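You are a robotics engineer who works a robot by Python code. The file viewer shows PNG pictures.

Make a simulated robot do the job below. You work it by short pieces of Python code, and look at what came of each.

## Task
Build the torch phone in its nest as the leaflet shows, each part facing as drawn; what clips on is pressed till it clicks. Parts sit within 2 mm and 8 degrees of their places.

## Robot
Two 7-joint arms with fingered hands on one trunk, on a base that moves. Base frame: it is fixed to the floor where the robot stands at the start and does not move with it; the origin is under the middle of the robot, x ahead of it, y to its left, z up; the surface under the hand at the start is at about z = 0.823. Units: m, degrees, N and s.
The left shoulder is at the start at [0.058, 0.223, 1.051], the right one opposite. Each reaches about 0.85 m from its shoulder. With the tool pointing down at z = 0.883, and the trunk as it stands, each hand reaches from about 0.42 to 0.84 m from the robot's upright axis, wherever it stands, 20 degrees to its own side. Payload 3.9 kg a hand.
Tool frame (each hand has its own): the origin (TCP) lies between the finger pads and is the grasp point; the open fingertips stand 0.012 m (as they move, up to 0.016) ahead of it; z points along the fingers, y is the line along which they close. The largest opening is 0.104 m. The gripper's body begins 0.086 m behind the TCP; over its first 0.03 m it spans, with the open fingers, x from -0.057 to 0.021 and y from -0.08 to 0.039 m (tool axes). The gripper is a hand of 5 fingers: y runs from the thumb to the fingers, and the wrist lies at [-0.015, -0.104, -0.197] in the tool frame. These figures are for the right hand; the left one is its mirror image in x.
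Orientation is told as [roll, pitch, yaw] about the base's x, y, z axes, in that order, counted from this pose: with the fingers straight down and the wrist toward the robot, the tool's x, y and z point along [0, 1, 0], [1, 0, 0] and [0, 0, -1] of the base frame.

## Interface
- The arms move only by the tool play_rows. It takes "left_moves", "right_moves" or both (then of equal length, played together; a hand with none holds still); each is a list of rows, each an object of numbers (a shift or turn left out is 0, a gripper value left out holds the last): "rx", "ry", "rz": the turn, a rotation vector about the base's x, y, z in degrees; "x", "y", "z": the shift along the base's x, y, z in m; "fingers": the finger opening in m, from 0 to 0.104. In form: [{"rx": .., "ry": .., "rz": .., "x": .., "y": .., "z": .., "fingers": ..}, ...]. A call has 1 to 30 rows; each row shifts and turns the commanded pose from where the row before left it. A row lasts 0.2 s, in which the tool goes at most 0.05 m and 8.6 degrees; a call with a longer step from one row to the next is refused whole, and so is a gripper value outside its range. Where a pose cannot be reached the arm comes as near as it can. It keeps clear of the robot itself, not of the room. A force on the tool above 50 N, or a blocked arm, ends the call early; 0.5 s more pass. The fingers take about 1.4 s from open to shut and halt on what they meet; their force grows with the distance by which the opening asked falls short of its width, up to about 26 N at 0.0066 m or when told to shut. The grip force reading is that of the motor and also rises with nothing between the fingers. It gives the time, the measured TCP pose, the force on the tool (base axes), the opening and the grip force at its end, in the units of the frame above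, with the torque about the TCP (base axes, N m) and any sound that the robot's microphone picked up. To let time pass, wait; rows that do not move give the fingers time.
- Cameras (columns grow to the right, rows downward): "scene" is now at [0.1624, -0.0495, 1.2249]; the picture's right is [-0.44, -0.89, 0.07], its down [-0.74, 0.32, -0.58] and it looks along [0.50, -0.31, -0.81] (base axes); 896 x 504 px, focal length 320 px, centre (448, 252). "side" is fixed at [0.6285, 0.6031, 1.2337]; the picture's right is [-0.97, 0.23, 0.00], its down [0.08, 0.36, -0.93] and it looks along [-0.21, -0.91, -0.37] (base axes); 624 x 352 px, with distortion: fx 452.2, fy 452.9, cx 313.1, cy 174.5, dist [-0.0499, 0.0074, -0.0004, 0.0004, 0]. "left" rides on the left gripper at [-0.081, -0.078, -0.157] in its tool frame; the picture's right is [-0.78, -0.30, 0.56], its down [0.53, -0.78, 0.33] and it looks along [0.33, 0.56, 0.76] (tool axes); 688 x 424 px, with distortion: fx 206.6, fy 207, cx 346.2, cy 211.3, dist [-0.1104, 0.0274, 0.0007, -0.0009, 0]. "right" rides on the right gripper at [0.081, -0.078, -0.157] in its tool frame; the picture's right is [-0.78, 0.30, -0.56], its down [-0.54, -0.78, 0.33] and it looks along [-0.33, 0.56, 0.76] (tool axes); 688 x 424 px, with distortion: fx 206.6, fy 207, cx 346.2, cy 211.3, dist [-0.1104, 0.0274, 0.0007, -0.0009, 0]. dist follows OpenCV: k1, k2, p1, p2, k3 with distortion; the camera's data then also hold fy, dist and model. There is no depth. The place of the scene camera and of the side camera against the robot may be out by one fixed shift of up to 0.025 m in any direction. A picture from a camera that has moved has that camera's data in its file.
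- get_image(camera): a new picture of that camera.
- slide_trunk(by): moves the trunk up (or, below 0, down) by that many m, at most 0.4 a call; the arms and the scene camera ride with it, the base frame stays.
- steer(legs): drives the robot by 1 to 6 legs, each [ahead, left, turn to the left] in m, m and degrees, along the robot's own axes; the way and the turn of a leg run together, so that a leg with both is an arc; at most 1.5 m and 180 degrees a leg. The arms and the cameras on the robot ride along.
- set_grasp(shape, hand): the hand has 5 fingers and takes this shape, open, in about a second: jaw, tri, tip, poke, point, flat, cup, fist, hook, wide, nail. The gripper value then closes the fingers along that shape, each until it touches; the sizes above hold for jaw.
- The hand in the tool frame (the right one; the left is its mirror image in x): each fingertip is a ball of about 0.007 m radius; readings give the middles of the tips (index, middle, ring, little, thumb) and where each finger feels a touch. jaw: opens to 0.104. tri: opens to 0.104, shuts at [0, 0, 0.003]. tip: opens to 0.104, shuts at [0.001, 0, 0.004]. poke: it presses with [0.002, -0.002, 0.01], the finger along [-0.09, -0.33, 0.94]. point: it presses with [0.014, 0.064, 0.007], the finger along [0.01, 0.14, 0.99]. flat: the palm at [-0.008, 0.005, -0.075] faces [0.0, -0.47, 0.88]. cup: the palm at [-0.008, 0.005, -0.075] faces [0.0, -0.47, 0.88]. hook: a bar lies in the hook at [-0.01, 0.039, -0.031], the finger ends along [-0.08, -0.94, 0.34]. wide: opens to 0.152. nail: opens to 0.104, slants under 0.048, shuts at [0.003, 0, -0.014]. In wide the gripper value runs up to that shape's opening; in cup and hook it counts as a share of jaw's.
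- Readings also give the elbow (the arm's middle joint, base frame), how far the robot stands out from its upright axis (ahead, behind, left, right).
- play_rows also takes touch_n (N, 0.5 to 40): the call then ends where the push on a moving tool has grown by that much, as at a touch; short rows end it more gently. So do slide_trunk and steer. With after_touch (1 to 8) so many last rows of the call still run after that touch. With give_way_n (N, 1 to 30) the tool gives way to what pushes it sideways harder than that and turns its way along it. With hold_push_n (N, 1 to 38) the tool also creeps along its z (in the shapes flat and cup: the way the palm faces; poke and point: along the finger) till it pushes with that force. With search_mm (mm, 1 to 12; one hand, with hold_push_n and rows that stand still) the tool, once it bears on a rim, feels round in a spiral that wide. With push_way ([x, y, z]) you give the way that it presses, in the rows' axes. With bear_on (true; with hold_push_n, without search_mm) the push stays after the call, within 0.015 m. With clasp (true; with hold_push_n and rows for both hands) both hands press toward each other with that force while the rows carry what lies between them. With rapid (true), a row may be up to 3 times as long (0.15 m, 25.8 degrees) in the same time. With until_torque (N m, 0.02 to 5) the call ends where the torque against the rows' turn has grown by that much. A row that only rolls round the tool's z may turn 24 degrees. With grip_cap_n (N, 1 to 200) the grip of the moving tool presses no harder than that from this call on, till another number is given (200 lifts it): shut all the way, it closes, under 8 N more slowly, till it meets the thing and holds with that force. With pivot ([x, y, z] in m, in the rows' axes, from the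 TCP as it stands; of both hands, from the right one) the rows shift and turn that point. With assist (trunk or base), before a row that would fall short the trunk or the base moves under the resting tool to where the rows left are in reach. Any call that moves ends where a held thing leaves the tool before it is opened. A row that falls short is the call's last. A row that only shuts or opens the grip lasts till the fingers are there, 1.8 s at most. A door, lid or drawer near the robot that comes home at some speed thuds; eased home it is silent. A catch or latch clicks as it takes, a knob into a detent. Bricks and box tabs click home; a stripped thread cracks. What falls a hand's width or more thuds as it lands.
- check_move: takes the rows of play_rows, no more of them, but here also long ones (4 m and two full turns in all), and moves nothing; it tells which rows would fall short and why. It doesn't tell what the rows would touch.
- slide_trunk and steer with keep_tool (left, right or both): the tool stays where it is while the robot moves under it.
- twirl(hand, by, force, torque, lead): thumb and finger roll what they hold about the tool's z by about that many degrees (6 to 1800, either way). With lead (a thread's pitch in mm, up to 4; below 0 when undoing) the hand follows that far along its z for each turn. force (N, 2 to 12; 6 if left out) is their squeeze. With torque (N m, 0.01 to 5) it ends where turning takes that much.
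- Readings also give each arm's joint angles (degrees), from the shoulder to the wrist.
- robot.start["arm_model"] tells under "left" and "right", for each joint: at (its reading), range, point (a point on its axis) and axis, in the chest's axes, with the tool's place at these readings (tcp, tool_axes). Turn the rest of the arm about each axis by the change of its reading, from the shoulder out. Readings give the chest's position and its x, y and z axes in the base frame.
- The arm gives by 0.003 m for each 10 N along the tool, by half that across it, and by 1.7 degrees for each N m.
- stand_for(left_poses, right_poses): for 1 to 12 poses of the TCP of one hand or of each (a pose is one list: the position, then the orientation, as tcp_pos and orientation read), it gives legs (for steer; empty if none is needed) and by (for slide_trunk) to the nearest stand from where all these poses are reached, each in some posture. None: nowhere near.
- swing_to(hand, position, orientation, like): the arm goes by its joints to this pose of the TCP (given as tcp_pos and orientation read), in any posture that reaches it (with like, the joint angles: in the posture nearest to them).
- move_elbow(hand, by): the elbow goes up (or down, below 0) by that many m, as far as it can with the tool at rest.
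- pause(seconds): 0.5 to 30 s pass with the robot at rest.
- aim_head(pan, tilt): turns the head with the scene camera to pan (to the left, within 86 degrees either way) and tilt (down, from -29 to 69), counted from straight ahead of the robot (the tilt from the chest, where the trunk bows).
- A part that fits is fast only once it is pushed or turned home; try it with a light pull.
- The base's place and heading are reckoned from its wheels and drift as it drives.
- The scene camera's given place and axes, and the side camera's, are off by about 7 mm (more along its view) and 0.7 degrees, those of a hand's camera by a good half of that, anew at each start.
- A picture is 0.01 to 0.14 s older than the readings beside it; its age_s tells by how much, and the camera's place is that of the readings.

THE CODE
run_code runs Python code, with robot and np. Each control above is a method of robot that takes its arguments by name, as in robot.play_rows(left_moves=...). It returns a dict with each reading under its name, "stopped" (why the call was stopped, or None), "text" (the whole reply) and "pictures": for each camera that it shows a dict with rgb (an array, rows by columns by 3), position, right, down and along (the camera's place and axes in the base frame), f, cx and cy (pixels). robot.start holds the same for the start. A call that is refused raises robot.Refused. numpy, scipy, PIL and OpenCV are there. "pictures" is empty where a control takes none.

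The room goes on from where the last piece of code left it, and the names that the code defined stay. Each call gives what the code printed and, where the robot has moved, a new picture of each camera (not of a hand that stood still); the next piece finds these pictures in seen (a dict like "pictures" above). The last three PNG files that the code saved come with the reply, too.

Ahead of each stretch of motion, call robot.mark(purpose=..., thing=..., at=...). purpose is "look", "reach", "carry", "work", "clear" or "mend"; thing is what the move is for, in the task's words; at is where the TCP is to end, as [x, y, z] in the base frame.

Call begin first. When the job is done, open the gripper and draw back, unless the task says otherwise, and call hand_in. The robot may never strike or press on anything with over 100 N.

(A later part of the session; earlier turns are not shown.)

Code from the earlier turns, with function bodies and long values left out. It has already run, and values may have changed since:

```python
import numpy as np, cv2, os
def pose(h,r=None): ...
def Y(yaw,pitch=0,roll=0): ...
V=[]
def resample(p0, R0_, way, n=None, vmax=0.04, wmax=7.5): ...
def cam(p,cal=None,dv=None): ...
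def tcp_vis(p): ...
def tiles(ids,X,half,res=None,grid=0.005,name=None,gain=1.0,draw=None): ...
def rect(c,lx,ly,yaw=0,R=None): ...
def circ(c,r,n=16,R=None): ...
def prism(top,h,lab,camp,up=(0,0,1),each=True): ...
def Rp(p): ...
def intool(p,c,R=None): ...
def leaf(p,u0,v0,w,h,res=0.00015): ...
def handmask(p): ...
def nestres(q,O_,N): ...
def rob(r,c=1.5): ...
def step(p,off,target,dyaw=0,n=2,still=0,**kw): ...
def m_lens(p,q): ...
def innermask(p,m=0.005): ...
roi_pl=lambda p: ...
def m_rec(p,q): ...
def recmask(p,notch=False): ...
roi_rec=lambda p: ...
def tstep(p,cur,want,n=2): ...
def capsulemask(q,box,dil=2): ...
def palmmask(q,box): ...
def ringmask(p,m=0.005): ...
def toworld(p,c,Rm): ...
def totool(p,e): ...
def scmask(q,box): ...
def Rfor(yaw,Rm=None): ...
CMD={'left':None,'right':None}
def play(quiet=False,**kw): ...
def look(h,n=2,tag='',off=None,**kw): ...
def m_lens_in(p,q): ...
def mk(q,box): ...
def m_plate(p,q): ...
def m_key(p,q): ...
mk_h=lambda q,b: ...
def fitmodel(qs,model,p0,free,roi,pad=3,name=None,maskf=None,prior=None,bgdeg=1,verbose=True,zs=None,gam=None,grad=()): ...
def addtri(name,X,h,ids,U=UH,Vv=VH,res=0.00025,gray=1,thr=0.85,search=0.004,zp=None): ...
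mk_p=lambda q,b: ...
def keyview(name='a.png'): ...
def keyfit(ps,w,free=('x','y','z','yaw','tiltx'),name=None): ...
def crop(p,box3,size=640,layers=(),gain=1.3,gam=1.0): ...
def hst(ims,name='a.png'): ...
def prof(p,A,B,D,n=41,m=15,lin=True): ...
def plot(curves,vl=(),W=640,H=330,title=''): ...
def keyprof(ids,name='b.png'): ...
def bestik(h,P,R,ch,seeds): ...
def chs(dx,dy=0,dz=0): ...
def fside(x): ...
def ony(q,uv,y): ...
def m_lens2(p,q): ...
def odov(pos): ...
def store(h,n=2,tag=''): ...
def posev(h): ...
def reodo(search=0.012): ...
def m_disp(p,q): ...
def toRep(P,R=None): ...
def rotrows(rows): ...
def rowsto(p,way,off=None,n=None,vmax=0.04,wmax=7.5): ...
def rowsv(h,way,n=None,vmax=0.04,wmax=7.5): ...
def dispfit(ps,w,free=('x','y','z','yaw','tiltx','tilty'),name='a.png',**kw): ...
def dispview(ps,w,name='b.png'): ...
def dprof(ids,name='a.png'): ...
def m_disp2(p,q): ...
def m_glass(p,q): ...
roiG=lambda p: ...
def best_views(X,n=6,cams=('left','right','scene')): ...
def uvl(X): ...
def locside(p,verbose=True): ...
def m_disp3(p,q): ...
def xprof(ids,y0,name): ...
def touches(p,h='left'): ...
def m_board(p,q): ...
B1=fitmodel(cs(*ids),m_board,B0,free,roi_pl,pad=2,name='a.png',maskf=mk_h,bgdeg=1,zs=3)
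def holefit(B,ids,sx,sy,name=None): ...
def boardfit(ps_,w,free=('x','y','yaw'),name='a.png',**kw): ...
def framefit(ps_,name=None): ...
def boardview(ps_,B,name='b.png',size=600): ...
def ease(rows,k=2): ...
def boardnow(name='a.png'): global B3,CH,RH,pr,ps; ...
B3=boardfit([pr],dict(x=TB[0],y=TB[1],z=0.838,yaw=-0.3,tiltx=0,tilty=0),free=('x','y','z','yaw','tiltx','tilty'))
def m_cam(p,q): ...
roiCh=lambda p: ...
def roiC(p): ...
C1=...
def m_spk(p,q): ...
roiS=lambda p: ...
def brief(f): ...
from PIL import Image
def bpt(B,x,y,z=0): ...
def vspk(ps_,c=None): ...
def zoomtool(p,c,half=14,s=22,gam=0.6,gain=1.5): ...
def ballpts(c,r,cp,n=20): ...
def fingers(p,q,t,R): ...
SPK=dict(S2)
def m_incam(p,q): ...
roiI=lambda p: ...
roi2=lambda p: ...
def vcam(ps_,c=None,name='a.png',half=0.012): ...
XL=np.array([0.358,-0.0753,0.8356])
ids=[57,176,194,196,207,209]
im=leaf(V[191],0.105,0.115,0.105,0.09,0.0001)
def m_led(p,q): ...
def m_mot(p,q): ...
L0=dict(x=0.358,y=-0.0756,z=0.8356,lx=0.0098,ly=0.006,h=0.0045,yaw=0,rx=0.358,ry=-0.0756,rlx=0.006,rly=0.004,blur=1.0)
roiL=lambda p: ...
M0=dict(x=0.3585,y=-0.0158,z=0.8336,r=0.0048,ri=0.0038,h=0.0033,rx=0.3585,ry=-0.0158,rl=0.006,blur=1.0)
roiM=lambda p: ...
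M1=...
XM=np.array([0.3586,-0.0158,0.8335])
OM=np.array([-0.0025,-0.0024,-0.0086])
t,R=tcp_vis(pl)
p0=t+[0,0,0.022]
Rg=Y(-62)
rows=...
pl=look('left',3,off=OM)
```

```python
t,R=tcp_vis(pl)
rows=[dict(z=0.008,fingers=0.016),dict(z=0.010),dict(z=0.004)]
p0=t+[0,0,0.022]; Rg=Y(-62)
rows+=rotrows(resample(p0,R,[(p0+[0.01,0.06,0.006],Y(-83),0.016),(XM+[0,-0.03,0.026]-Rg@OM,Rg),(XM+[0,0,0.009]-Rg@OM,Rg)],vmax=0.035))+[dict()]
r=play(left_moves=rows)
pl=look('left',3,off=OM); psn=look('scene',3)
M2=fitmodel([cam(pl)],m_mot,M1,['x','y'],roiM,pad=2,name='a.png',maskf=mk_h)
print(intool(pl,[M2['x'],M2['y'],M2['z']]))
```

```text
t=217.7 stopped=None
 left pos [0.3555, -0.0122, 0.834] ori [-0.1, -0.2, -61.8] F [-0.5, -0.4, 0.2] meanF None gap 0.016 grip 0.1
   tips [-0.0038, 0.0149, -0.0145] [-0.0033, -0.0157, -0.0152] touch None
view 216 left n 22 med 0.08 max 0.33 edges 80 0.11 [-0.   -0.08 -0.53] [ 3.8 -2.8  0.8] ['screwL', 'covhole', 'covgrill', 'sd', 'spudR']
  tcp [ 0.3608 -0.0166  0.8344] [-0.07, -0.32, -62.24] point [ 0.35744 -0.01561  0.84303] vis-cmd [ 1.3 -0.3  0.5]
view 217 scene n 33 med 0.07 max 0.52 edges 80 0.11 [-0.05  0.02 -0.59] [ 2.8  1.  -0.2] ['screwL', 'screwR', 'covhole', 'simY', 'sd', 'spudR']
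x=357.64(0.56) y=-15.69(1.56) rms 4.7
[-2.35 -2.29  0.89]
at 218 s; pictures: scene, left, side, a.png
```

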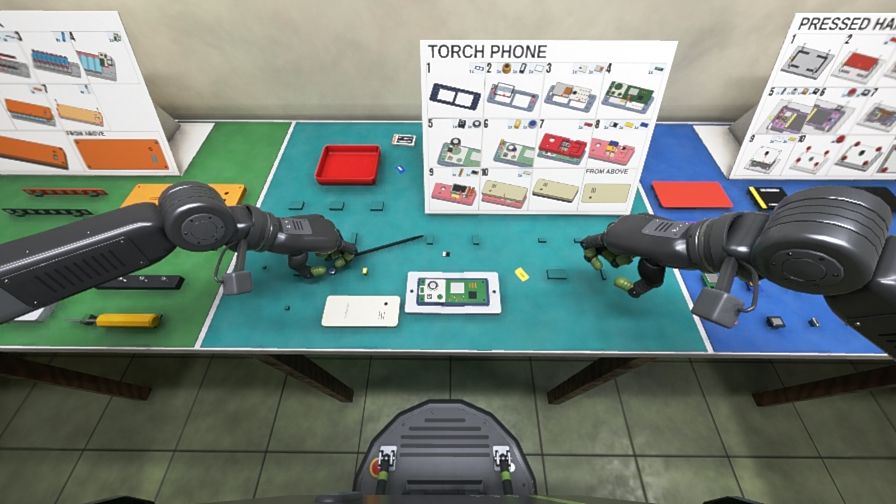

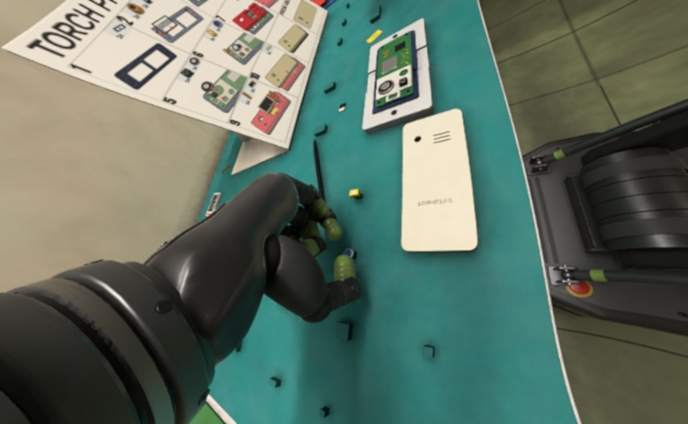

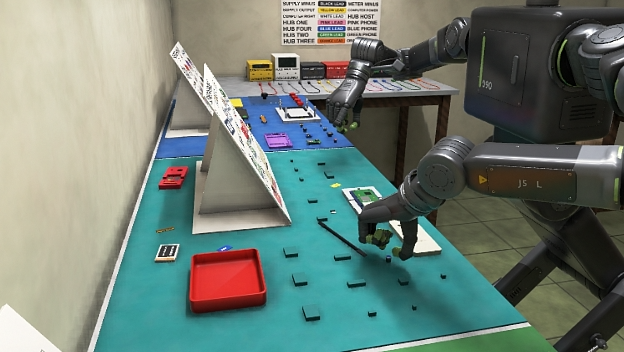

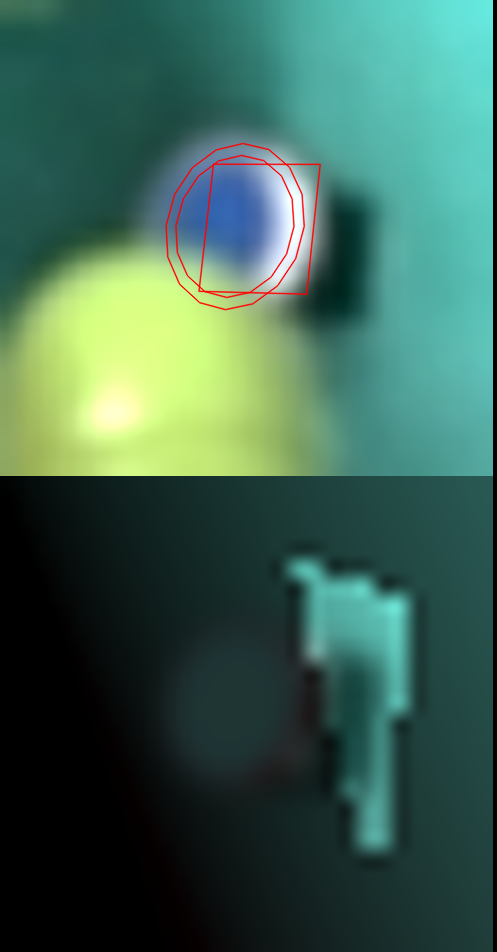

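```python
M1.update(r=0.0047,h=0.0032)
M2=fitmodel([cam(pl),cam(psn)],m_mot,M1,['x','y','z'],roiM,pad=2,name='a.png',maskf=lambda q,b:capsulemask(q,b,1),bgdeg=2,prior={'z':(0.8335,0.0003)})
print(intool(pl,[M2['x'],M2['y'],M2['z']]))
_mb=m_board
def m_board2(p,q):
    L=_mb(p,q); Sx=dict(SPK); c=bpt(p,p['px1'],p['py1'],0.0039); Sx.update(x=c[0],y=c[1],z=c[2])
    Cx=dict(C1); c=bpt(p,p['px2'],p['py2'],0.0051); Cx.update(rest=0,l=0.0082,h=0.0038,hb=0.0013,x=c[0],y=c[1],z=c[2],yaw=p['yaw'])
    return L+[('k'+l[0],)+l[1:] for l in m_spk(Sx,q)]+[('c'+l[0],)+l[1:] for l in m_cam(Cx,q)]
def boardfit2(ps_,w,free=('x','y','yaw'),name='a.png',**kw):
    B=dict(B1); B.update(w)
    def roi(p):
        c=np.array([p['x'],p['y'],p['z']]); R=Rp(p); return rect(c+R@[0,0.019,0.001],0.042,0.076,R=R)
    return fitmodel([cam(p) for p in ps_],m_board2,B,list(free),roi,pad=0,name=name,maskf=lambda q,b:(handmask(q)[b[1]:b[3],b[0]:b[2]]>0) if q['cam'] in('left','right') else np.zeros((b[3]-b[1],b[2]-b[0]),bool),bgdeg=0,grad=('w',),**kw)
B4=boardfit2([pl,psn],dict(B3,tiltx=0,tilty=0),free=('x','y','z','yaw'),name='b.png')
```

```text
x=359.02(0.31) y=-15.46(0.17) z=834.49(0.46) rms 8.4
[-1.02 -1.84 -0.06]
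x=316.26(0.06) y=-234.90(0.04) z=838.04(0.04) yaw=-0.40(0.08) rms 13.6
at 218 s; pictures: a.png, b.png
```

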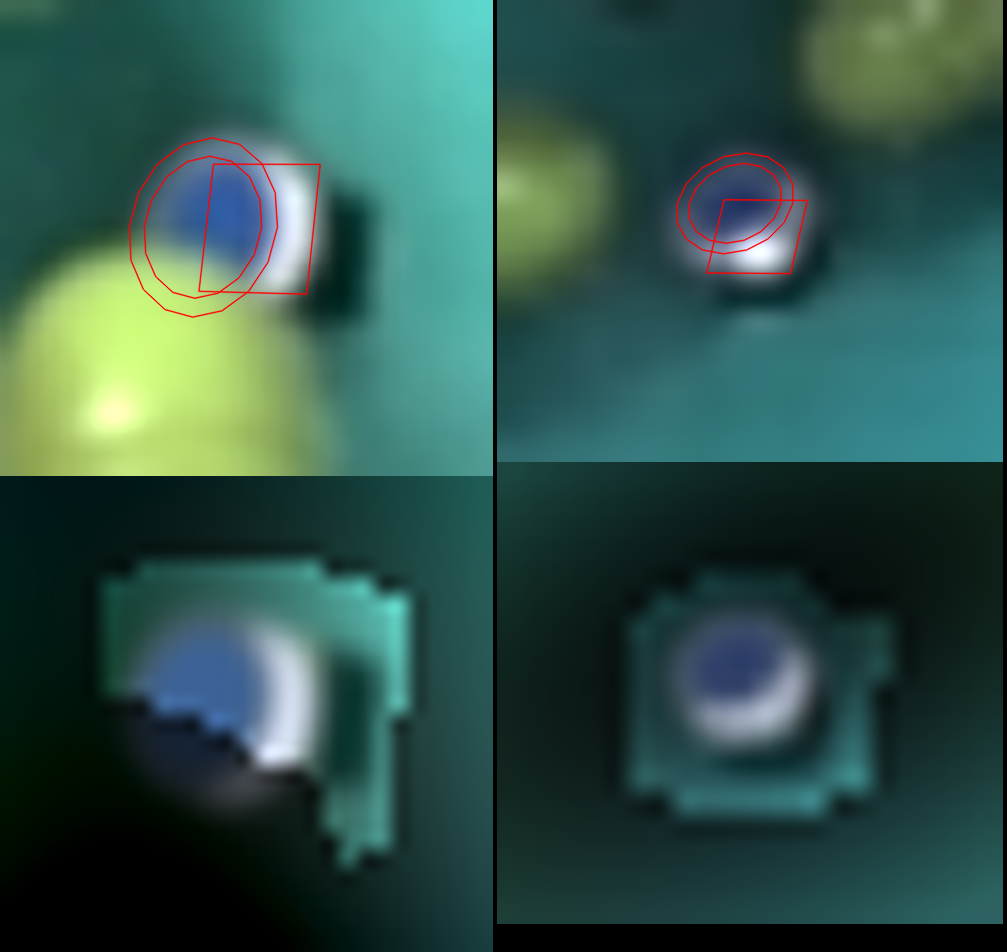

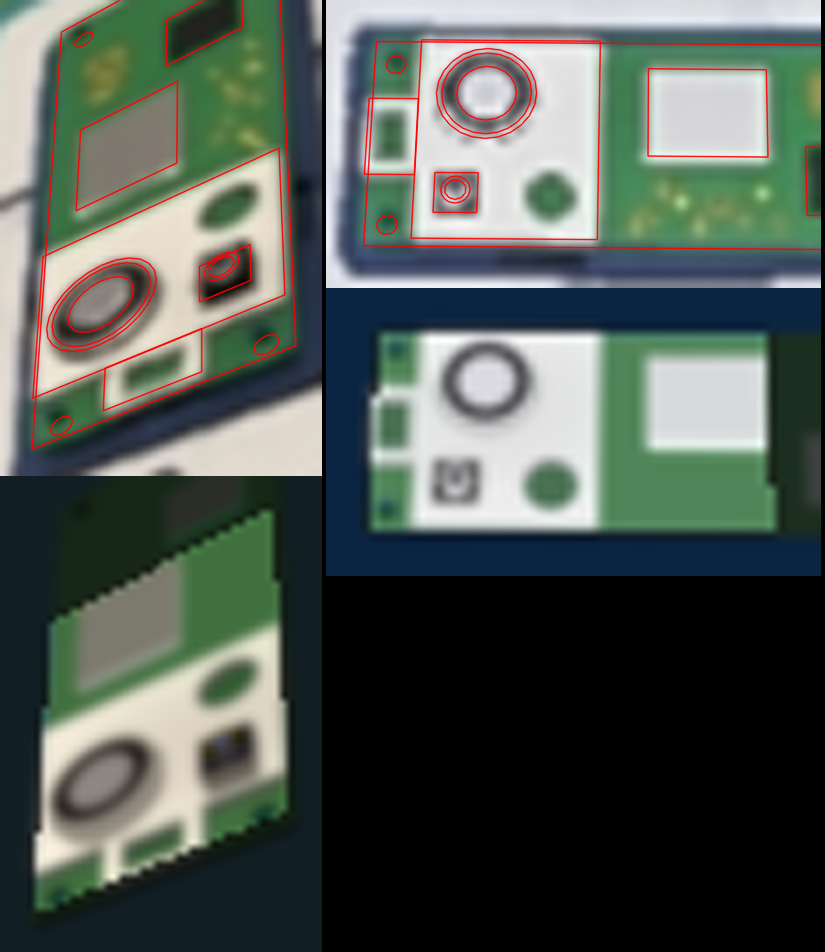

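```python
r=step(pl,OM,[0.3586,-0.0157,0.8336],n=3,still=1,quiet=True)
r=play(left_moves=[dict(fingers=0.0)],grip_cap_n=3)
pl=look('left',3,off=OM); print(touches(pl))
hst([crop(pl,np.vstack([rect(XM,0.03,0.03)]),gam=0.7,gain=1.1,layers=[l for l in m_mot(M1,cam(pl)) if l[0] in 'bu'])],'a.png')
```

```text
step [ 1.16 -0.09 -9.43]
t=220.0 stopped=None
 left pos [0.356, -0.0126, 0.8252] ori [-0.1, -0.2, -61.8] F [0.3, -0.2, 0.3] meanF [-0.12, -0.18, 0.17] gap 0.0043 grip 2.7
   tips [-0.0039, 0.0082, -0.0129] [-0.0017, -0.0125, -0.0158] touch [[-0.0011, 0.0023, -0.0075], None, None, None, [-0.0004, -0.0067, -0.0082]]
view 218 left n 22 med 0.09 max 0.35 edges 80 0.11 [ 0.04 -0.06 -0.51] [ 4.9 -3.   0.5] ['screwL', 'covhole', 'covgrill', 'sd', 'spudR']
  tcp [ 0.3614 -0.0175  0.8249] [-0.09, -0.29, -62.26] point [ 0.35807 -0.01646  0.83354] vis-cmd [ 0.7 -1.   0.5]
[[361.5, -20.0, 832.5], None, None, None, [357.9, -11.7, 833.1]]
at 220 s; pictures: scene, left, side, a.png
```

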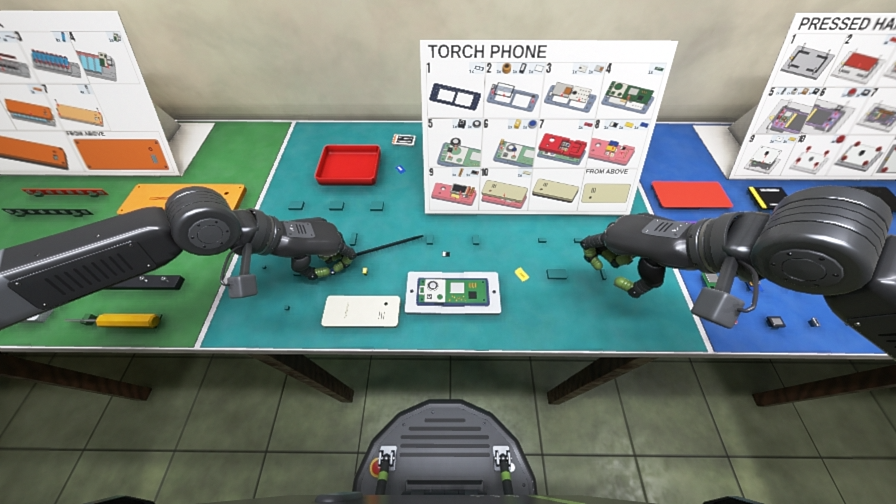

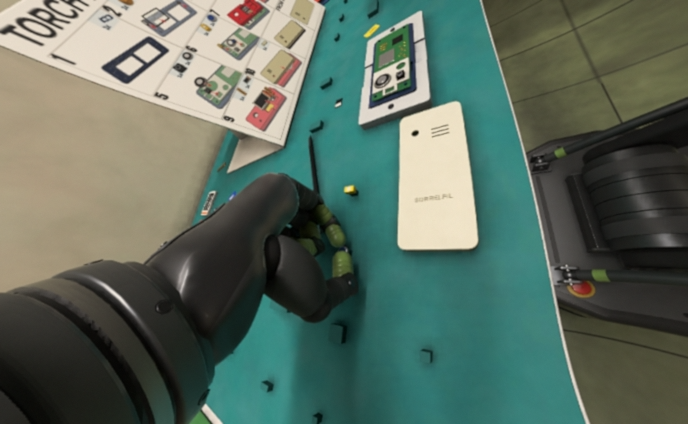

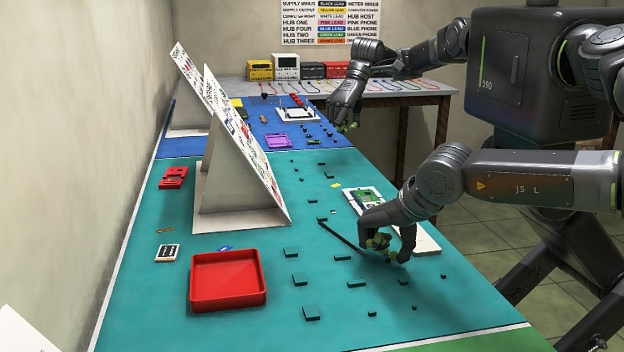

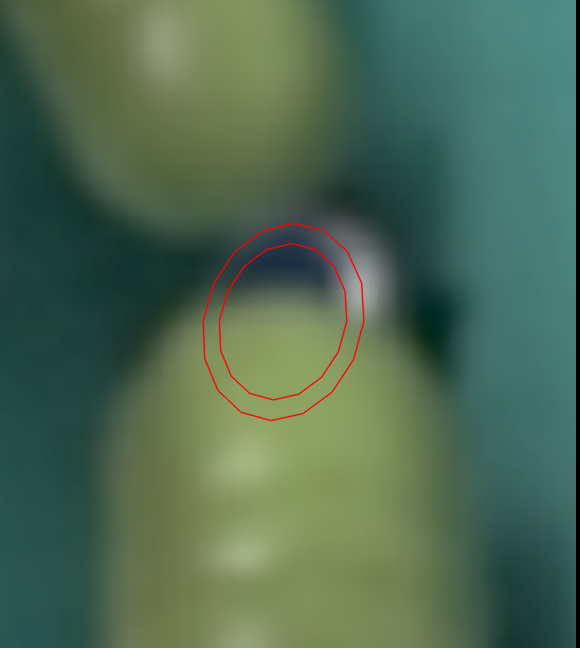

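```python
robot.mark(purpose='carry',thing='motor',at=[0.307,-0.2135,0.834])
OM=np.array([-0.0017,-0.0023,-0.0086])
PM=bpt(B4,B1['px3'],B1['py3']); PL=bpt(B4,B1['px4'],B1['py4']); print(PM,PL)
t,R=tcp_vis(pl); c=t+R@OM
rows=[dict(z=0.003),dict(z=0.006),dict(z=0.008)]
Rg=Y(-47)
way=[(c+[-0.006,-0.03,0.024]-Y(-60)@OM,Y(-60)),(np.r_[PM[:2]+[0.003,0.02],0.8545]-Rg@OM,Rg),(np.r_[PM[:2],0.8485]-Rg@OM,Rg)]
rr=rotrows(resample(t+[0,0,0.017],R,way,vmax=0.028))
rows+=ease(rr)+[dict()]
r=play(left_moves=rows)
pl=look('left',4,off=OM); psn=look('scene',5)
def vpart(ps_,mod,P,off,C,labs,name='a.png',half=0.014,B=None,**kw):
    X=dict(P); X.update(rest=0); X.update(toworld(pl,off,np.diag([1,-1,-1.]))); X.update(kw)
    bx=np.vstack([rect([C[0],C[1],0.838],2*half,2*half),rect([C[0],C[1],max(X['z'],0.844)],2*half,2*half)])
    ims=[]
    for p in ps_:
        q=cam(p); L=[l for l in m_board(B or B4,q) if l[0] in('w','ws')]+[l for l in mod(X,q) if l[0] in labs]
        ims.append(np.vstack([crop(p,bx,gam=0.6,gain=1.2,size=500,layers=L),crop(p,bx,gam=0.6,gain=1.2,size=500)]))
    hst(ims,name)
vpart([pl,psn],m_mot,M1,OM,PM,('bs','u'))
```

```text
[ 0.3041005  -0.21260612  0.83804419] [ 0.31675519 -0.181872    0.83804419]
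t=223.6 stopped=None
 left pos [0.3039, -0.2095, 0.8398] ori [0.0, 0.3, -46.5] F [-0.2, -0.8, 0.0] meanF None gap 0.0042 grip 2.8
   tips [-0.0039, 0.0082, -0.0129] [-0.0017, -0.0125, -0.0158] touch [[-0.0006, 0.0021, -0.0082], None, None, None, [-0.0007, -0.0063, -0.008]]
view 219 left n 21 med 0.09 max 1.07 edges 57 0.09 [-0.02 -0.16 -0.57] [ 3.6 -2.3  0.1] ['screwR', 'covhole', 'covgrill', 'simY', 'spudL']
  tcp [ 0.3086 -0.2123  0.8388] [0.06, 0.29, -47.06] point [ 0.30577 -0.21184  0.84739] vis-cmd [ 0.3  0.4 -0.6]
view 220 scene n 31 med 0.06 max 0.63 edges 51 0.11 [-0.05  0.02 -0.6 ] [ 2.8  0.9 -0.2] ['screwR', 'covhole', 'simY', 'spudR']
at 224 s; pictures: scene, left, side, a.png
```

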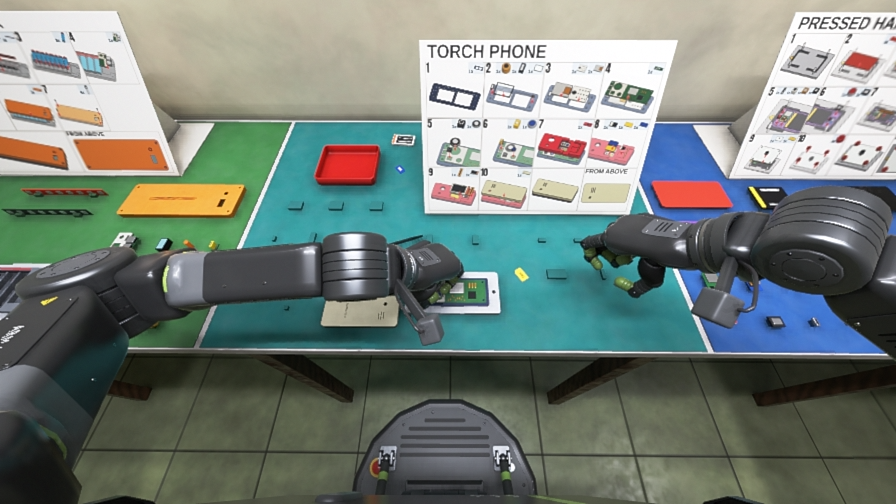

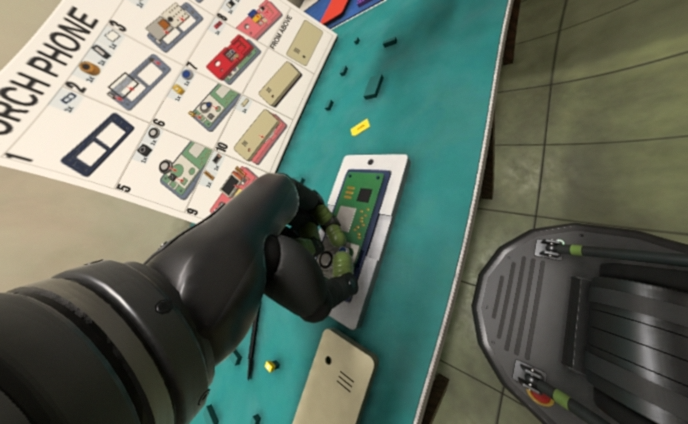

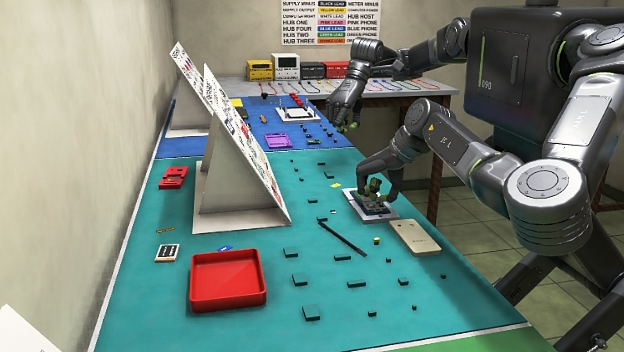

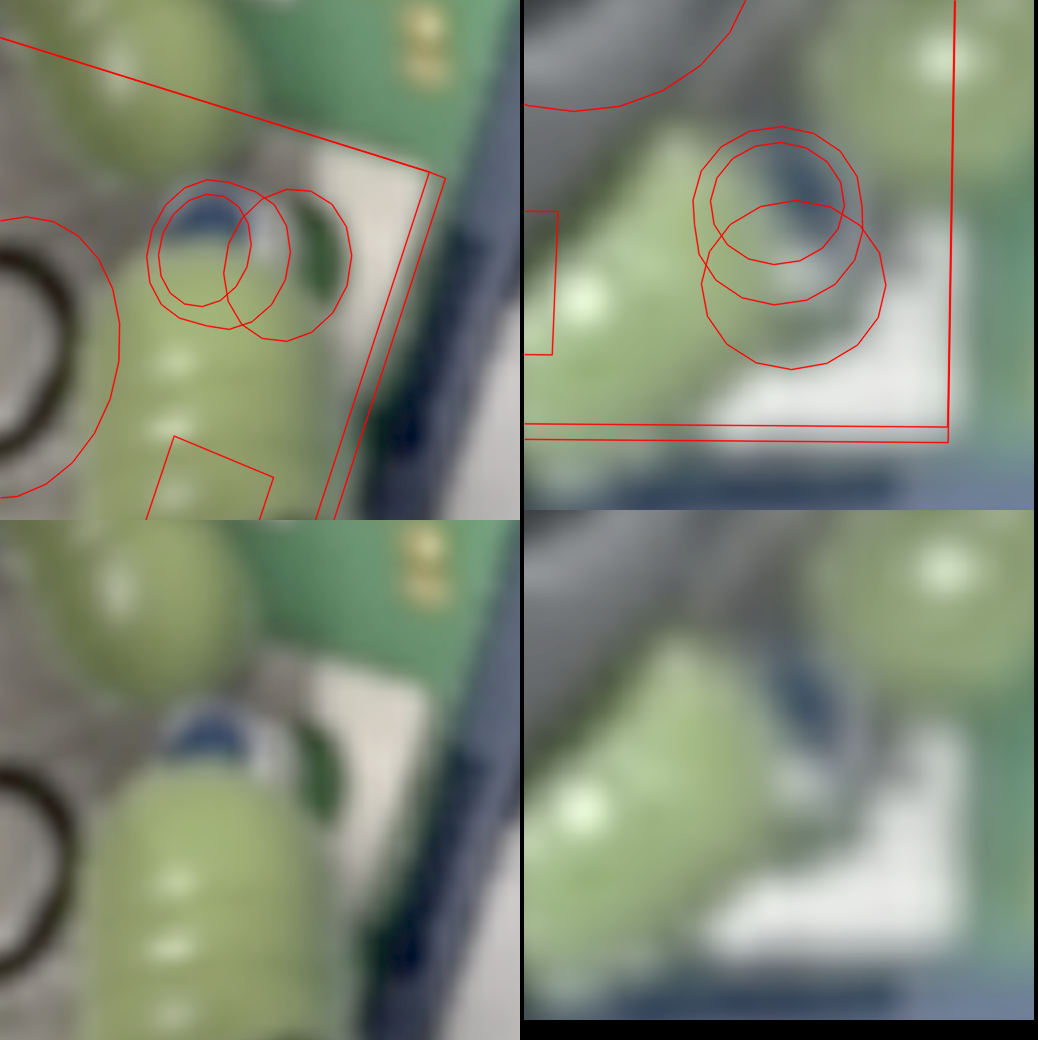

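```python
r=step(pl,OM,[PM[0]+0.0002,PM[1],0.8443],n=2,still=2)
pl=look('left',4,off=OM); psn=look('scene',5)
vpart([pl,psn],m_mot,M1,OM,PM,('bs','u'))
```

```text
step [-1.47 -0.77 -3.09]
t=224.5 stopped=None
 left pos [0.3024, -0.2102, 0.8366] ori [0.0, 0.3, -46.5] F [-0.1, 0.1, 0.0] meanF [-0.01, 0.28, -0.15] gap 0.0042 grip 3.4
   tips [-0.0039, 0.0082, -0.0129] [-0.0017, -0.0125, -0.0158] touch [[-0.0016, 0.0018, -0.0088], None, None, None, [-0.0009, -0.0069, -0.0086]]
view 221 left n 20 med 0.10 max 1.04 edges 56 0.11 [-0.07 -0.07 -0.62] [ 3.3 -0.3 -1.8] ['screwR', 'covhole', 'covgrill', 'simY', 'spudL']
  tcp [ 0.3068 -0.2129  0.8359] [0.07, 0.28, -47.06] point [ 0.30401 -0.21238  0.84453] vis-cmd [-0.   0.6 -0.4]
view 222 scene n 31 med 0.07 max 0.62 edges 52 0.12 [-0.05  0.02 -0.61] [ 2.9  1.1 -0.2] ['screwR', 'covhole', 'simY', 'spudR']
at 225 s; pictures: scene, left, side, a.png
```

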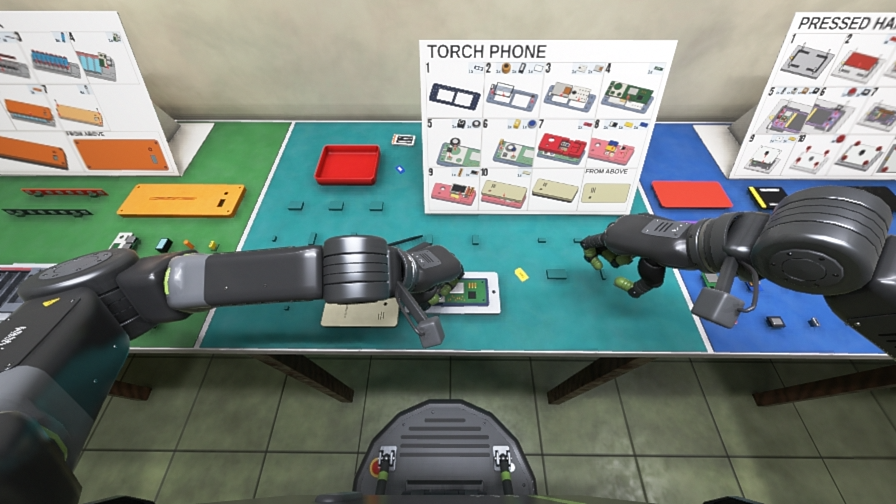

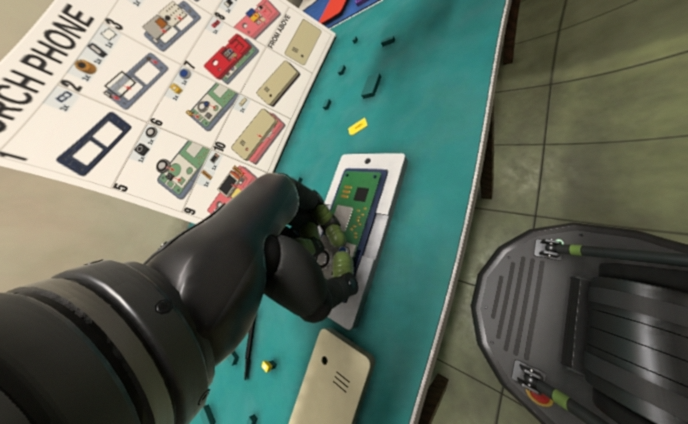

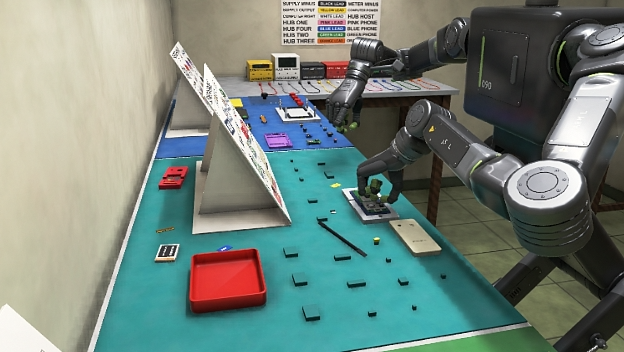

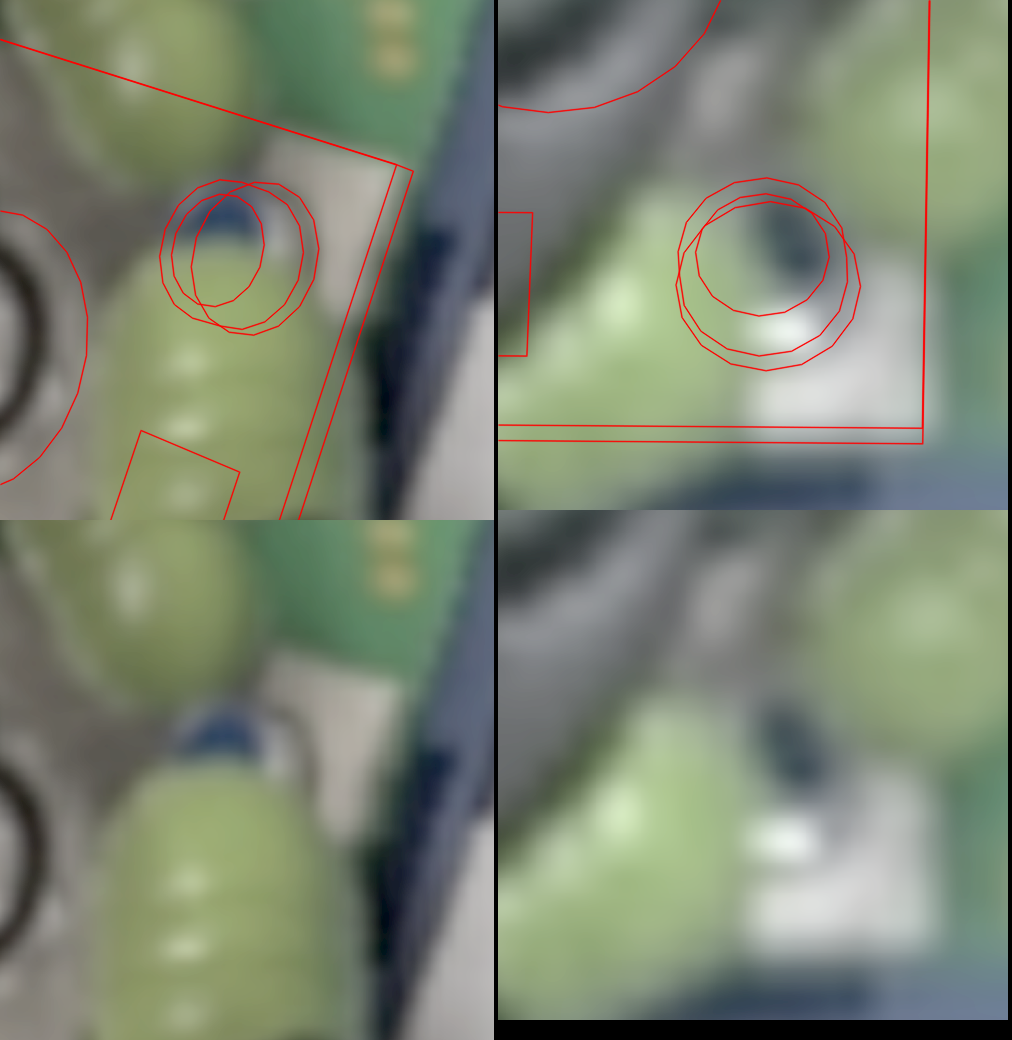

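```python
z0=pose('left')[0][2]
rows=[dict(z=-0.0008,y=-0.0002)]+[dict(z=-0.0008)]*4+[dict()]
r=play(left_moves=rows,touch_n=2.0)
print('dz',(pose('left')[0][2]-z0)*1e3)
pl=look('left',4,off=OM); psn=look('scene',5); print(touches(pl))
vpart([pl,psn],m_mot,M1,OM,PM,('bs','u'))
```

```text
t=226.4 stopped=stopped in row 6 (left hand): the force on the tool changed by as much as was asked; the commanded pose now lies on the row's line, as far along as the tool got
 left pos [0.3029, -0.2093, 0.8344] ori [0.0, 0.4, -46.6] F [0.8, -0.1, 0.4] meanF None gap 0.0041 grip 2.7
   tips [-0.0047, 0.0068, -0.013] [-0.0032, -0.0138, -0.0153] touch [[-0.0022, 0.0025, -0.0085], None, None, None, [-0.0025, -0.0078, -0.0081]]
 stopped in row 6 (left hand): the force on the tool changed by as much as was asked; the commanded pose now lies on the row's line, as far along as the tool got
dz -2.1999999999999797
view 223 left n 18 med 0.11 max 0.99 edges 56 0.11 [-0.16  0.01 -0.67] [ 2.9 -1.1 -0.3] ['screwR', 'covhole', 'covgrill', 'simY', 'spudL']
  tcp [ 0.3067 -0.2127  0.8336] [0.04, 0.31, -47.07] point [ 0.30396 -0.21216  0.84225] vis-cmd [0. 0. 0.]
view 224 scene n 30 med 0.06 max 0.56 edges 50 0.16 [-0.05  0.02 -0.59] [ 2.9  1.  -0.2] ['screwR', 'simY', 'spudR']
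[[306.9, -216.0, 842.1], None, None, None, [299.6, -208.7, 841.8]]
at 226 s; pictures: scene, side, a.png
```

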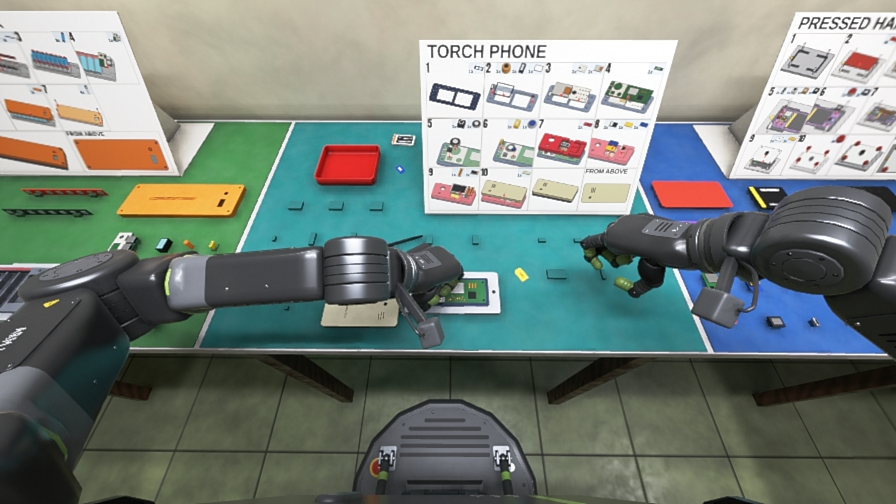

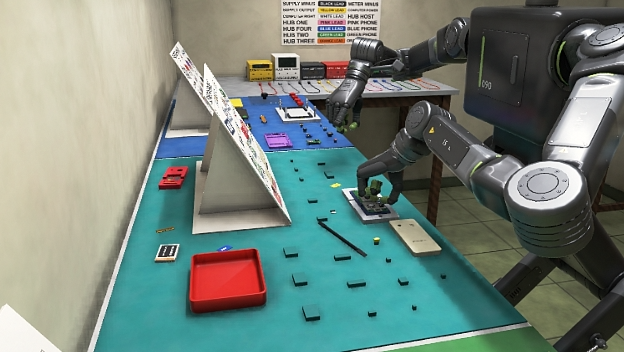

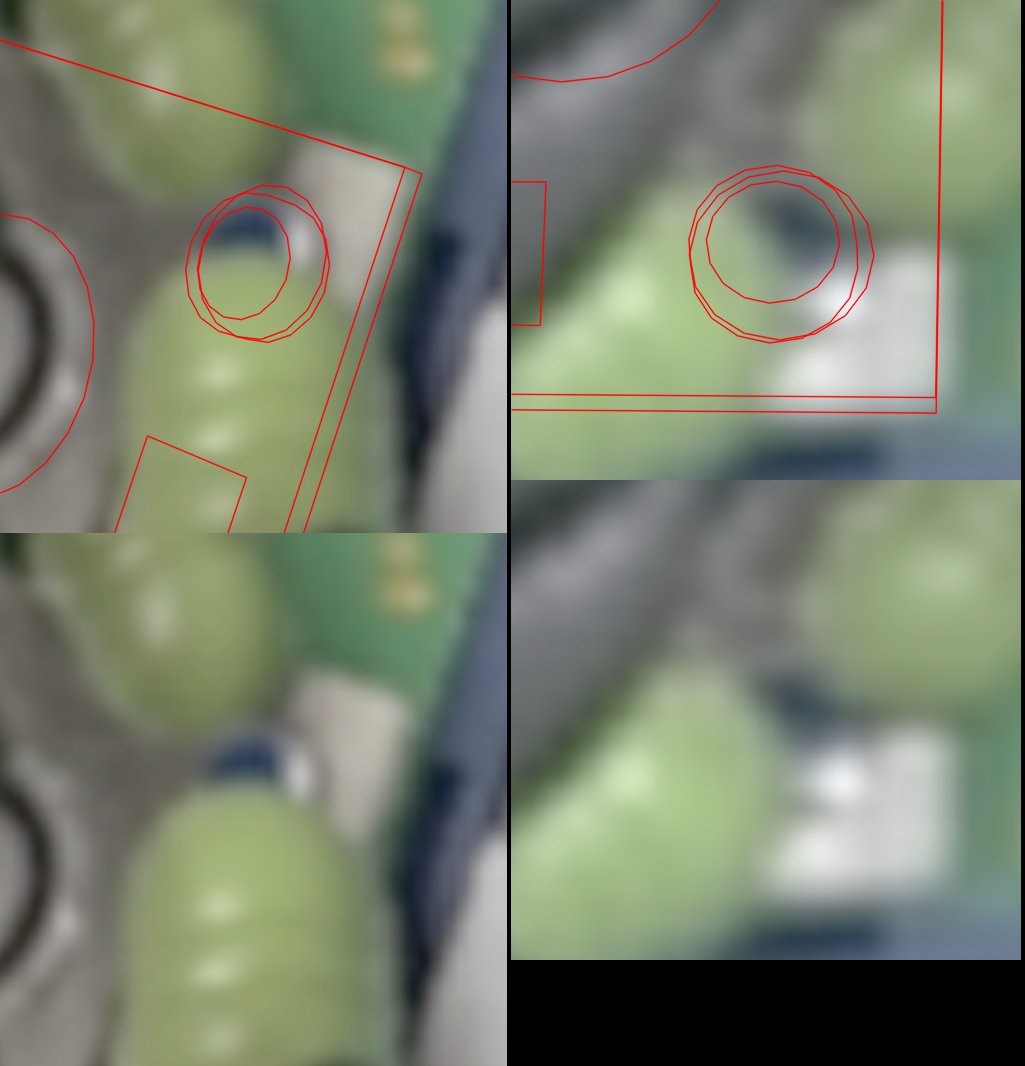

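```python
robot.mark(purpose='clear',thing='motor',at=[0.307,-0.2127,0.839])
r=play(left_moves=[dict(fingers=0.010,z=0.0003),dict(),dict(z=0.0025),dict(z=0.0025),dict()])
pl=look('left',4,off=OM); psn=look('scene',5)
vpart([pl,psn],m_mot,M1,OM,PM,('bs','u'),x=PM[0],y=PM[1],z=0.8413,tiltx=0,tilty=0)
```

```text
t=228.3 stopped=None
 left pos [0.3032, -0.2088, 0.838] ori [0.0, 0.4, -46.6] F [-0.8, 0.5, -0.7] meanF None gap 0.0104 grip 0.0
   tips [-0.0035, 0.0121, -0.013] [-0.0032, -0.0138, -0.0153] touch None
view 225 left n 20 med 0.11 max 1.02 edges 56 0.10 [-0.16 -0.07 -0.48] [ 3.4 -0.9 -0.3] ['screwR', 'covhole', 'covgrill', 'simY', 'spudL']
  tcp [ 0.3066 -0.2124  0.8379] [0.05, 0.28, -47.07] point [ 0.30385 -0.21196  0.84649] vis-cmd [-0.1  0.2 -1.1]
view 226 scene n 31 med 0.06 max 0.55 edges 50 0.12 [-0.05  0.01 -0.59] [ 2.9  1.  -0.2] ['screwR', 'covhole', 'simY', 'spudR']
at 228 s; pictures: scene, left, side, a.png
```

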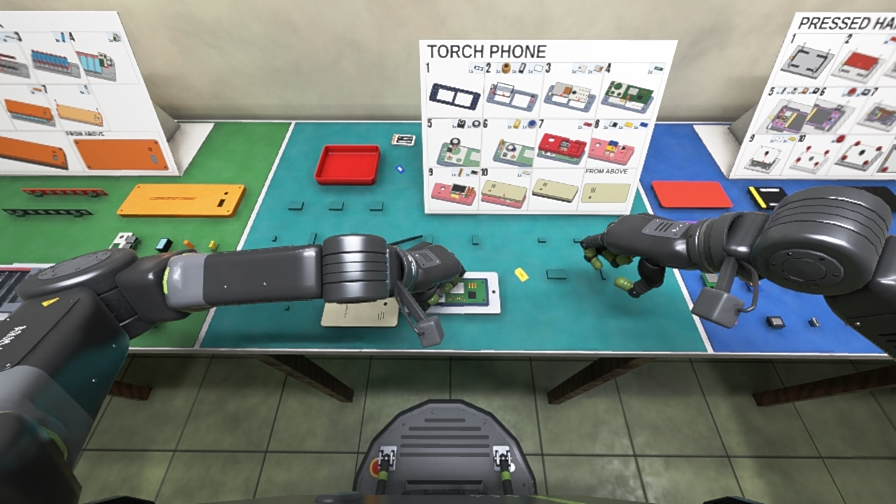

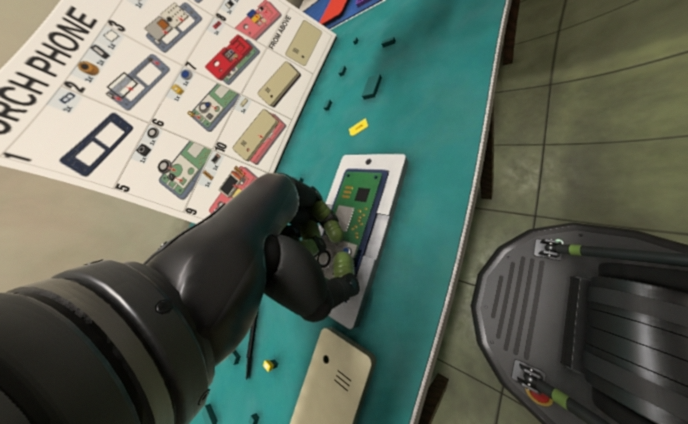

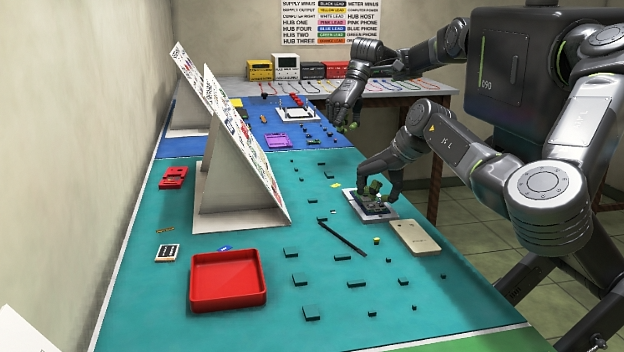

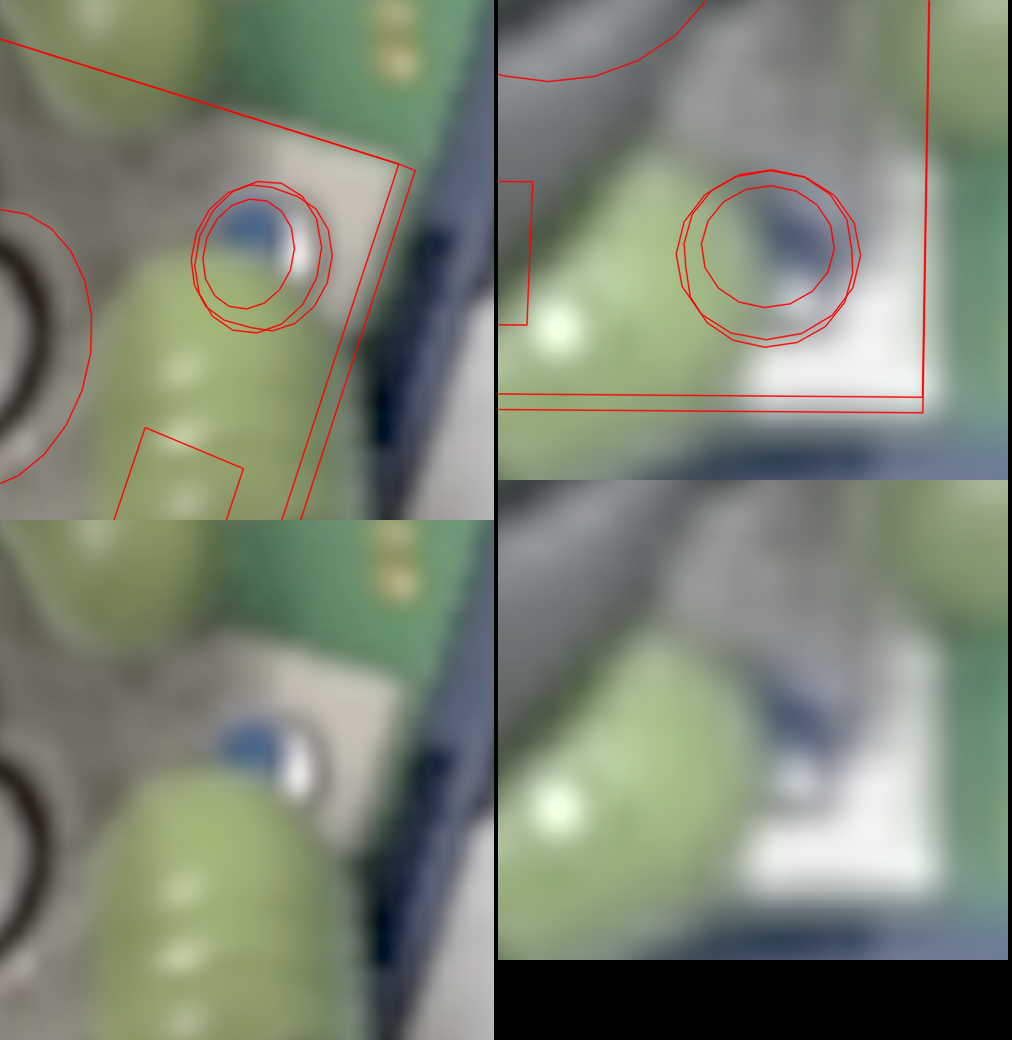

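```python
robot.mark(purpose='work',thing='motor',at=[0.297,-0.202,0.834])
t,R=tcp_vis(pl); OI=np.array([-0.0028,0.0128,-0.0069])
d=np.r_[PM[:2],0.8422]-(t+R@OI); print(d)
rows=[dict(x=float(d[0]/2),y=float(d[1]/2)),dict(x=float(d[0]/2),y=float(d[1]/2)),dict(z=float(d[2]))]
r=play(left_moves=rotrows(rows),quiet=True)
r=play(left_moves=[dict()]*4,hold_push_n=7)
pl=look('left',2,off=OI); print(touches(pl))
```

```text
[-0.0092186   0.01115141 -0.00251509]
t=230.3 stopped=None
 left pos [0.2956, -0.2001, 0.8344] ori [0.0, 0.0, -46.6] F [1.5, 0.4, 6.9] meanF [1.13, -0.08, 4.87] gap 0.0115 grip 0.1
   tips [-0.0031, 0.0111, -0.0158] [-0.0032, -0.0138, -0.0153] touch [[-0.0057, 0.0123, -0.0072], None, None, None, None]
view 227 left n 21 med 0.10 max 0.70 edges 48 0.11 [-0.13 -0.13 -0.59] [ 4.  -1.5  0. ] ['screwR', 'covhole', 'covgrill', 'simY', 'spudL']
  tcp [ 0.2987 -0.2027  0.8345] [0.03, -0.12, -47.06] point [ 0.30536 -0.21395  0.84148] vis-cmd [0. 0. 0.]
[[302.9, -215.6, 841.8], None, None, None, None]
at 230 s; pictures: scene, left, side
```

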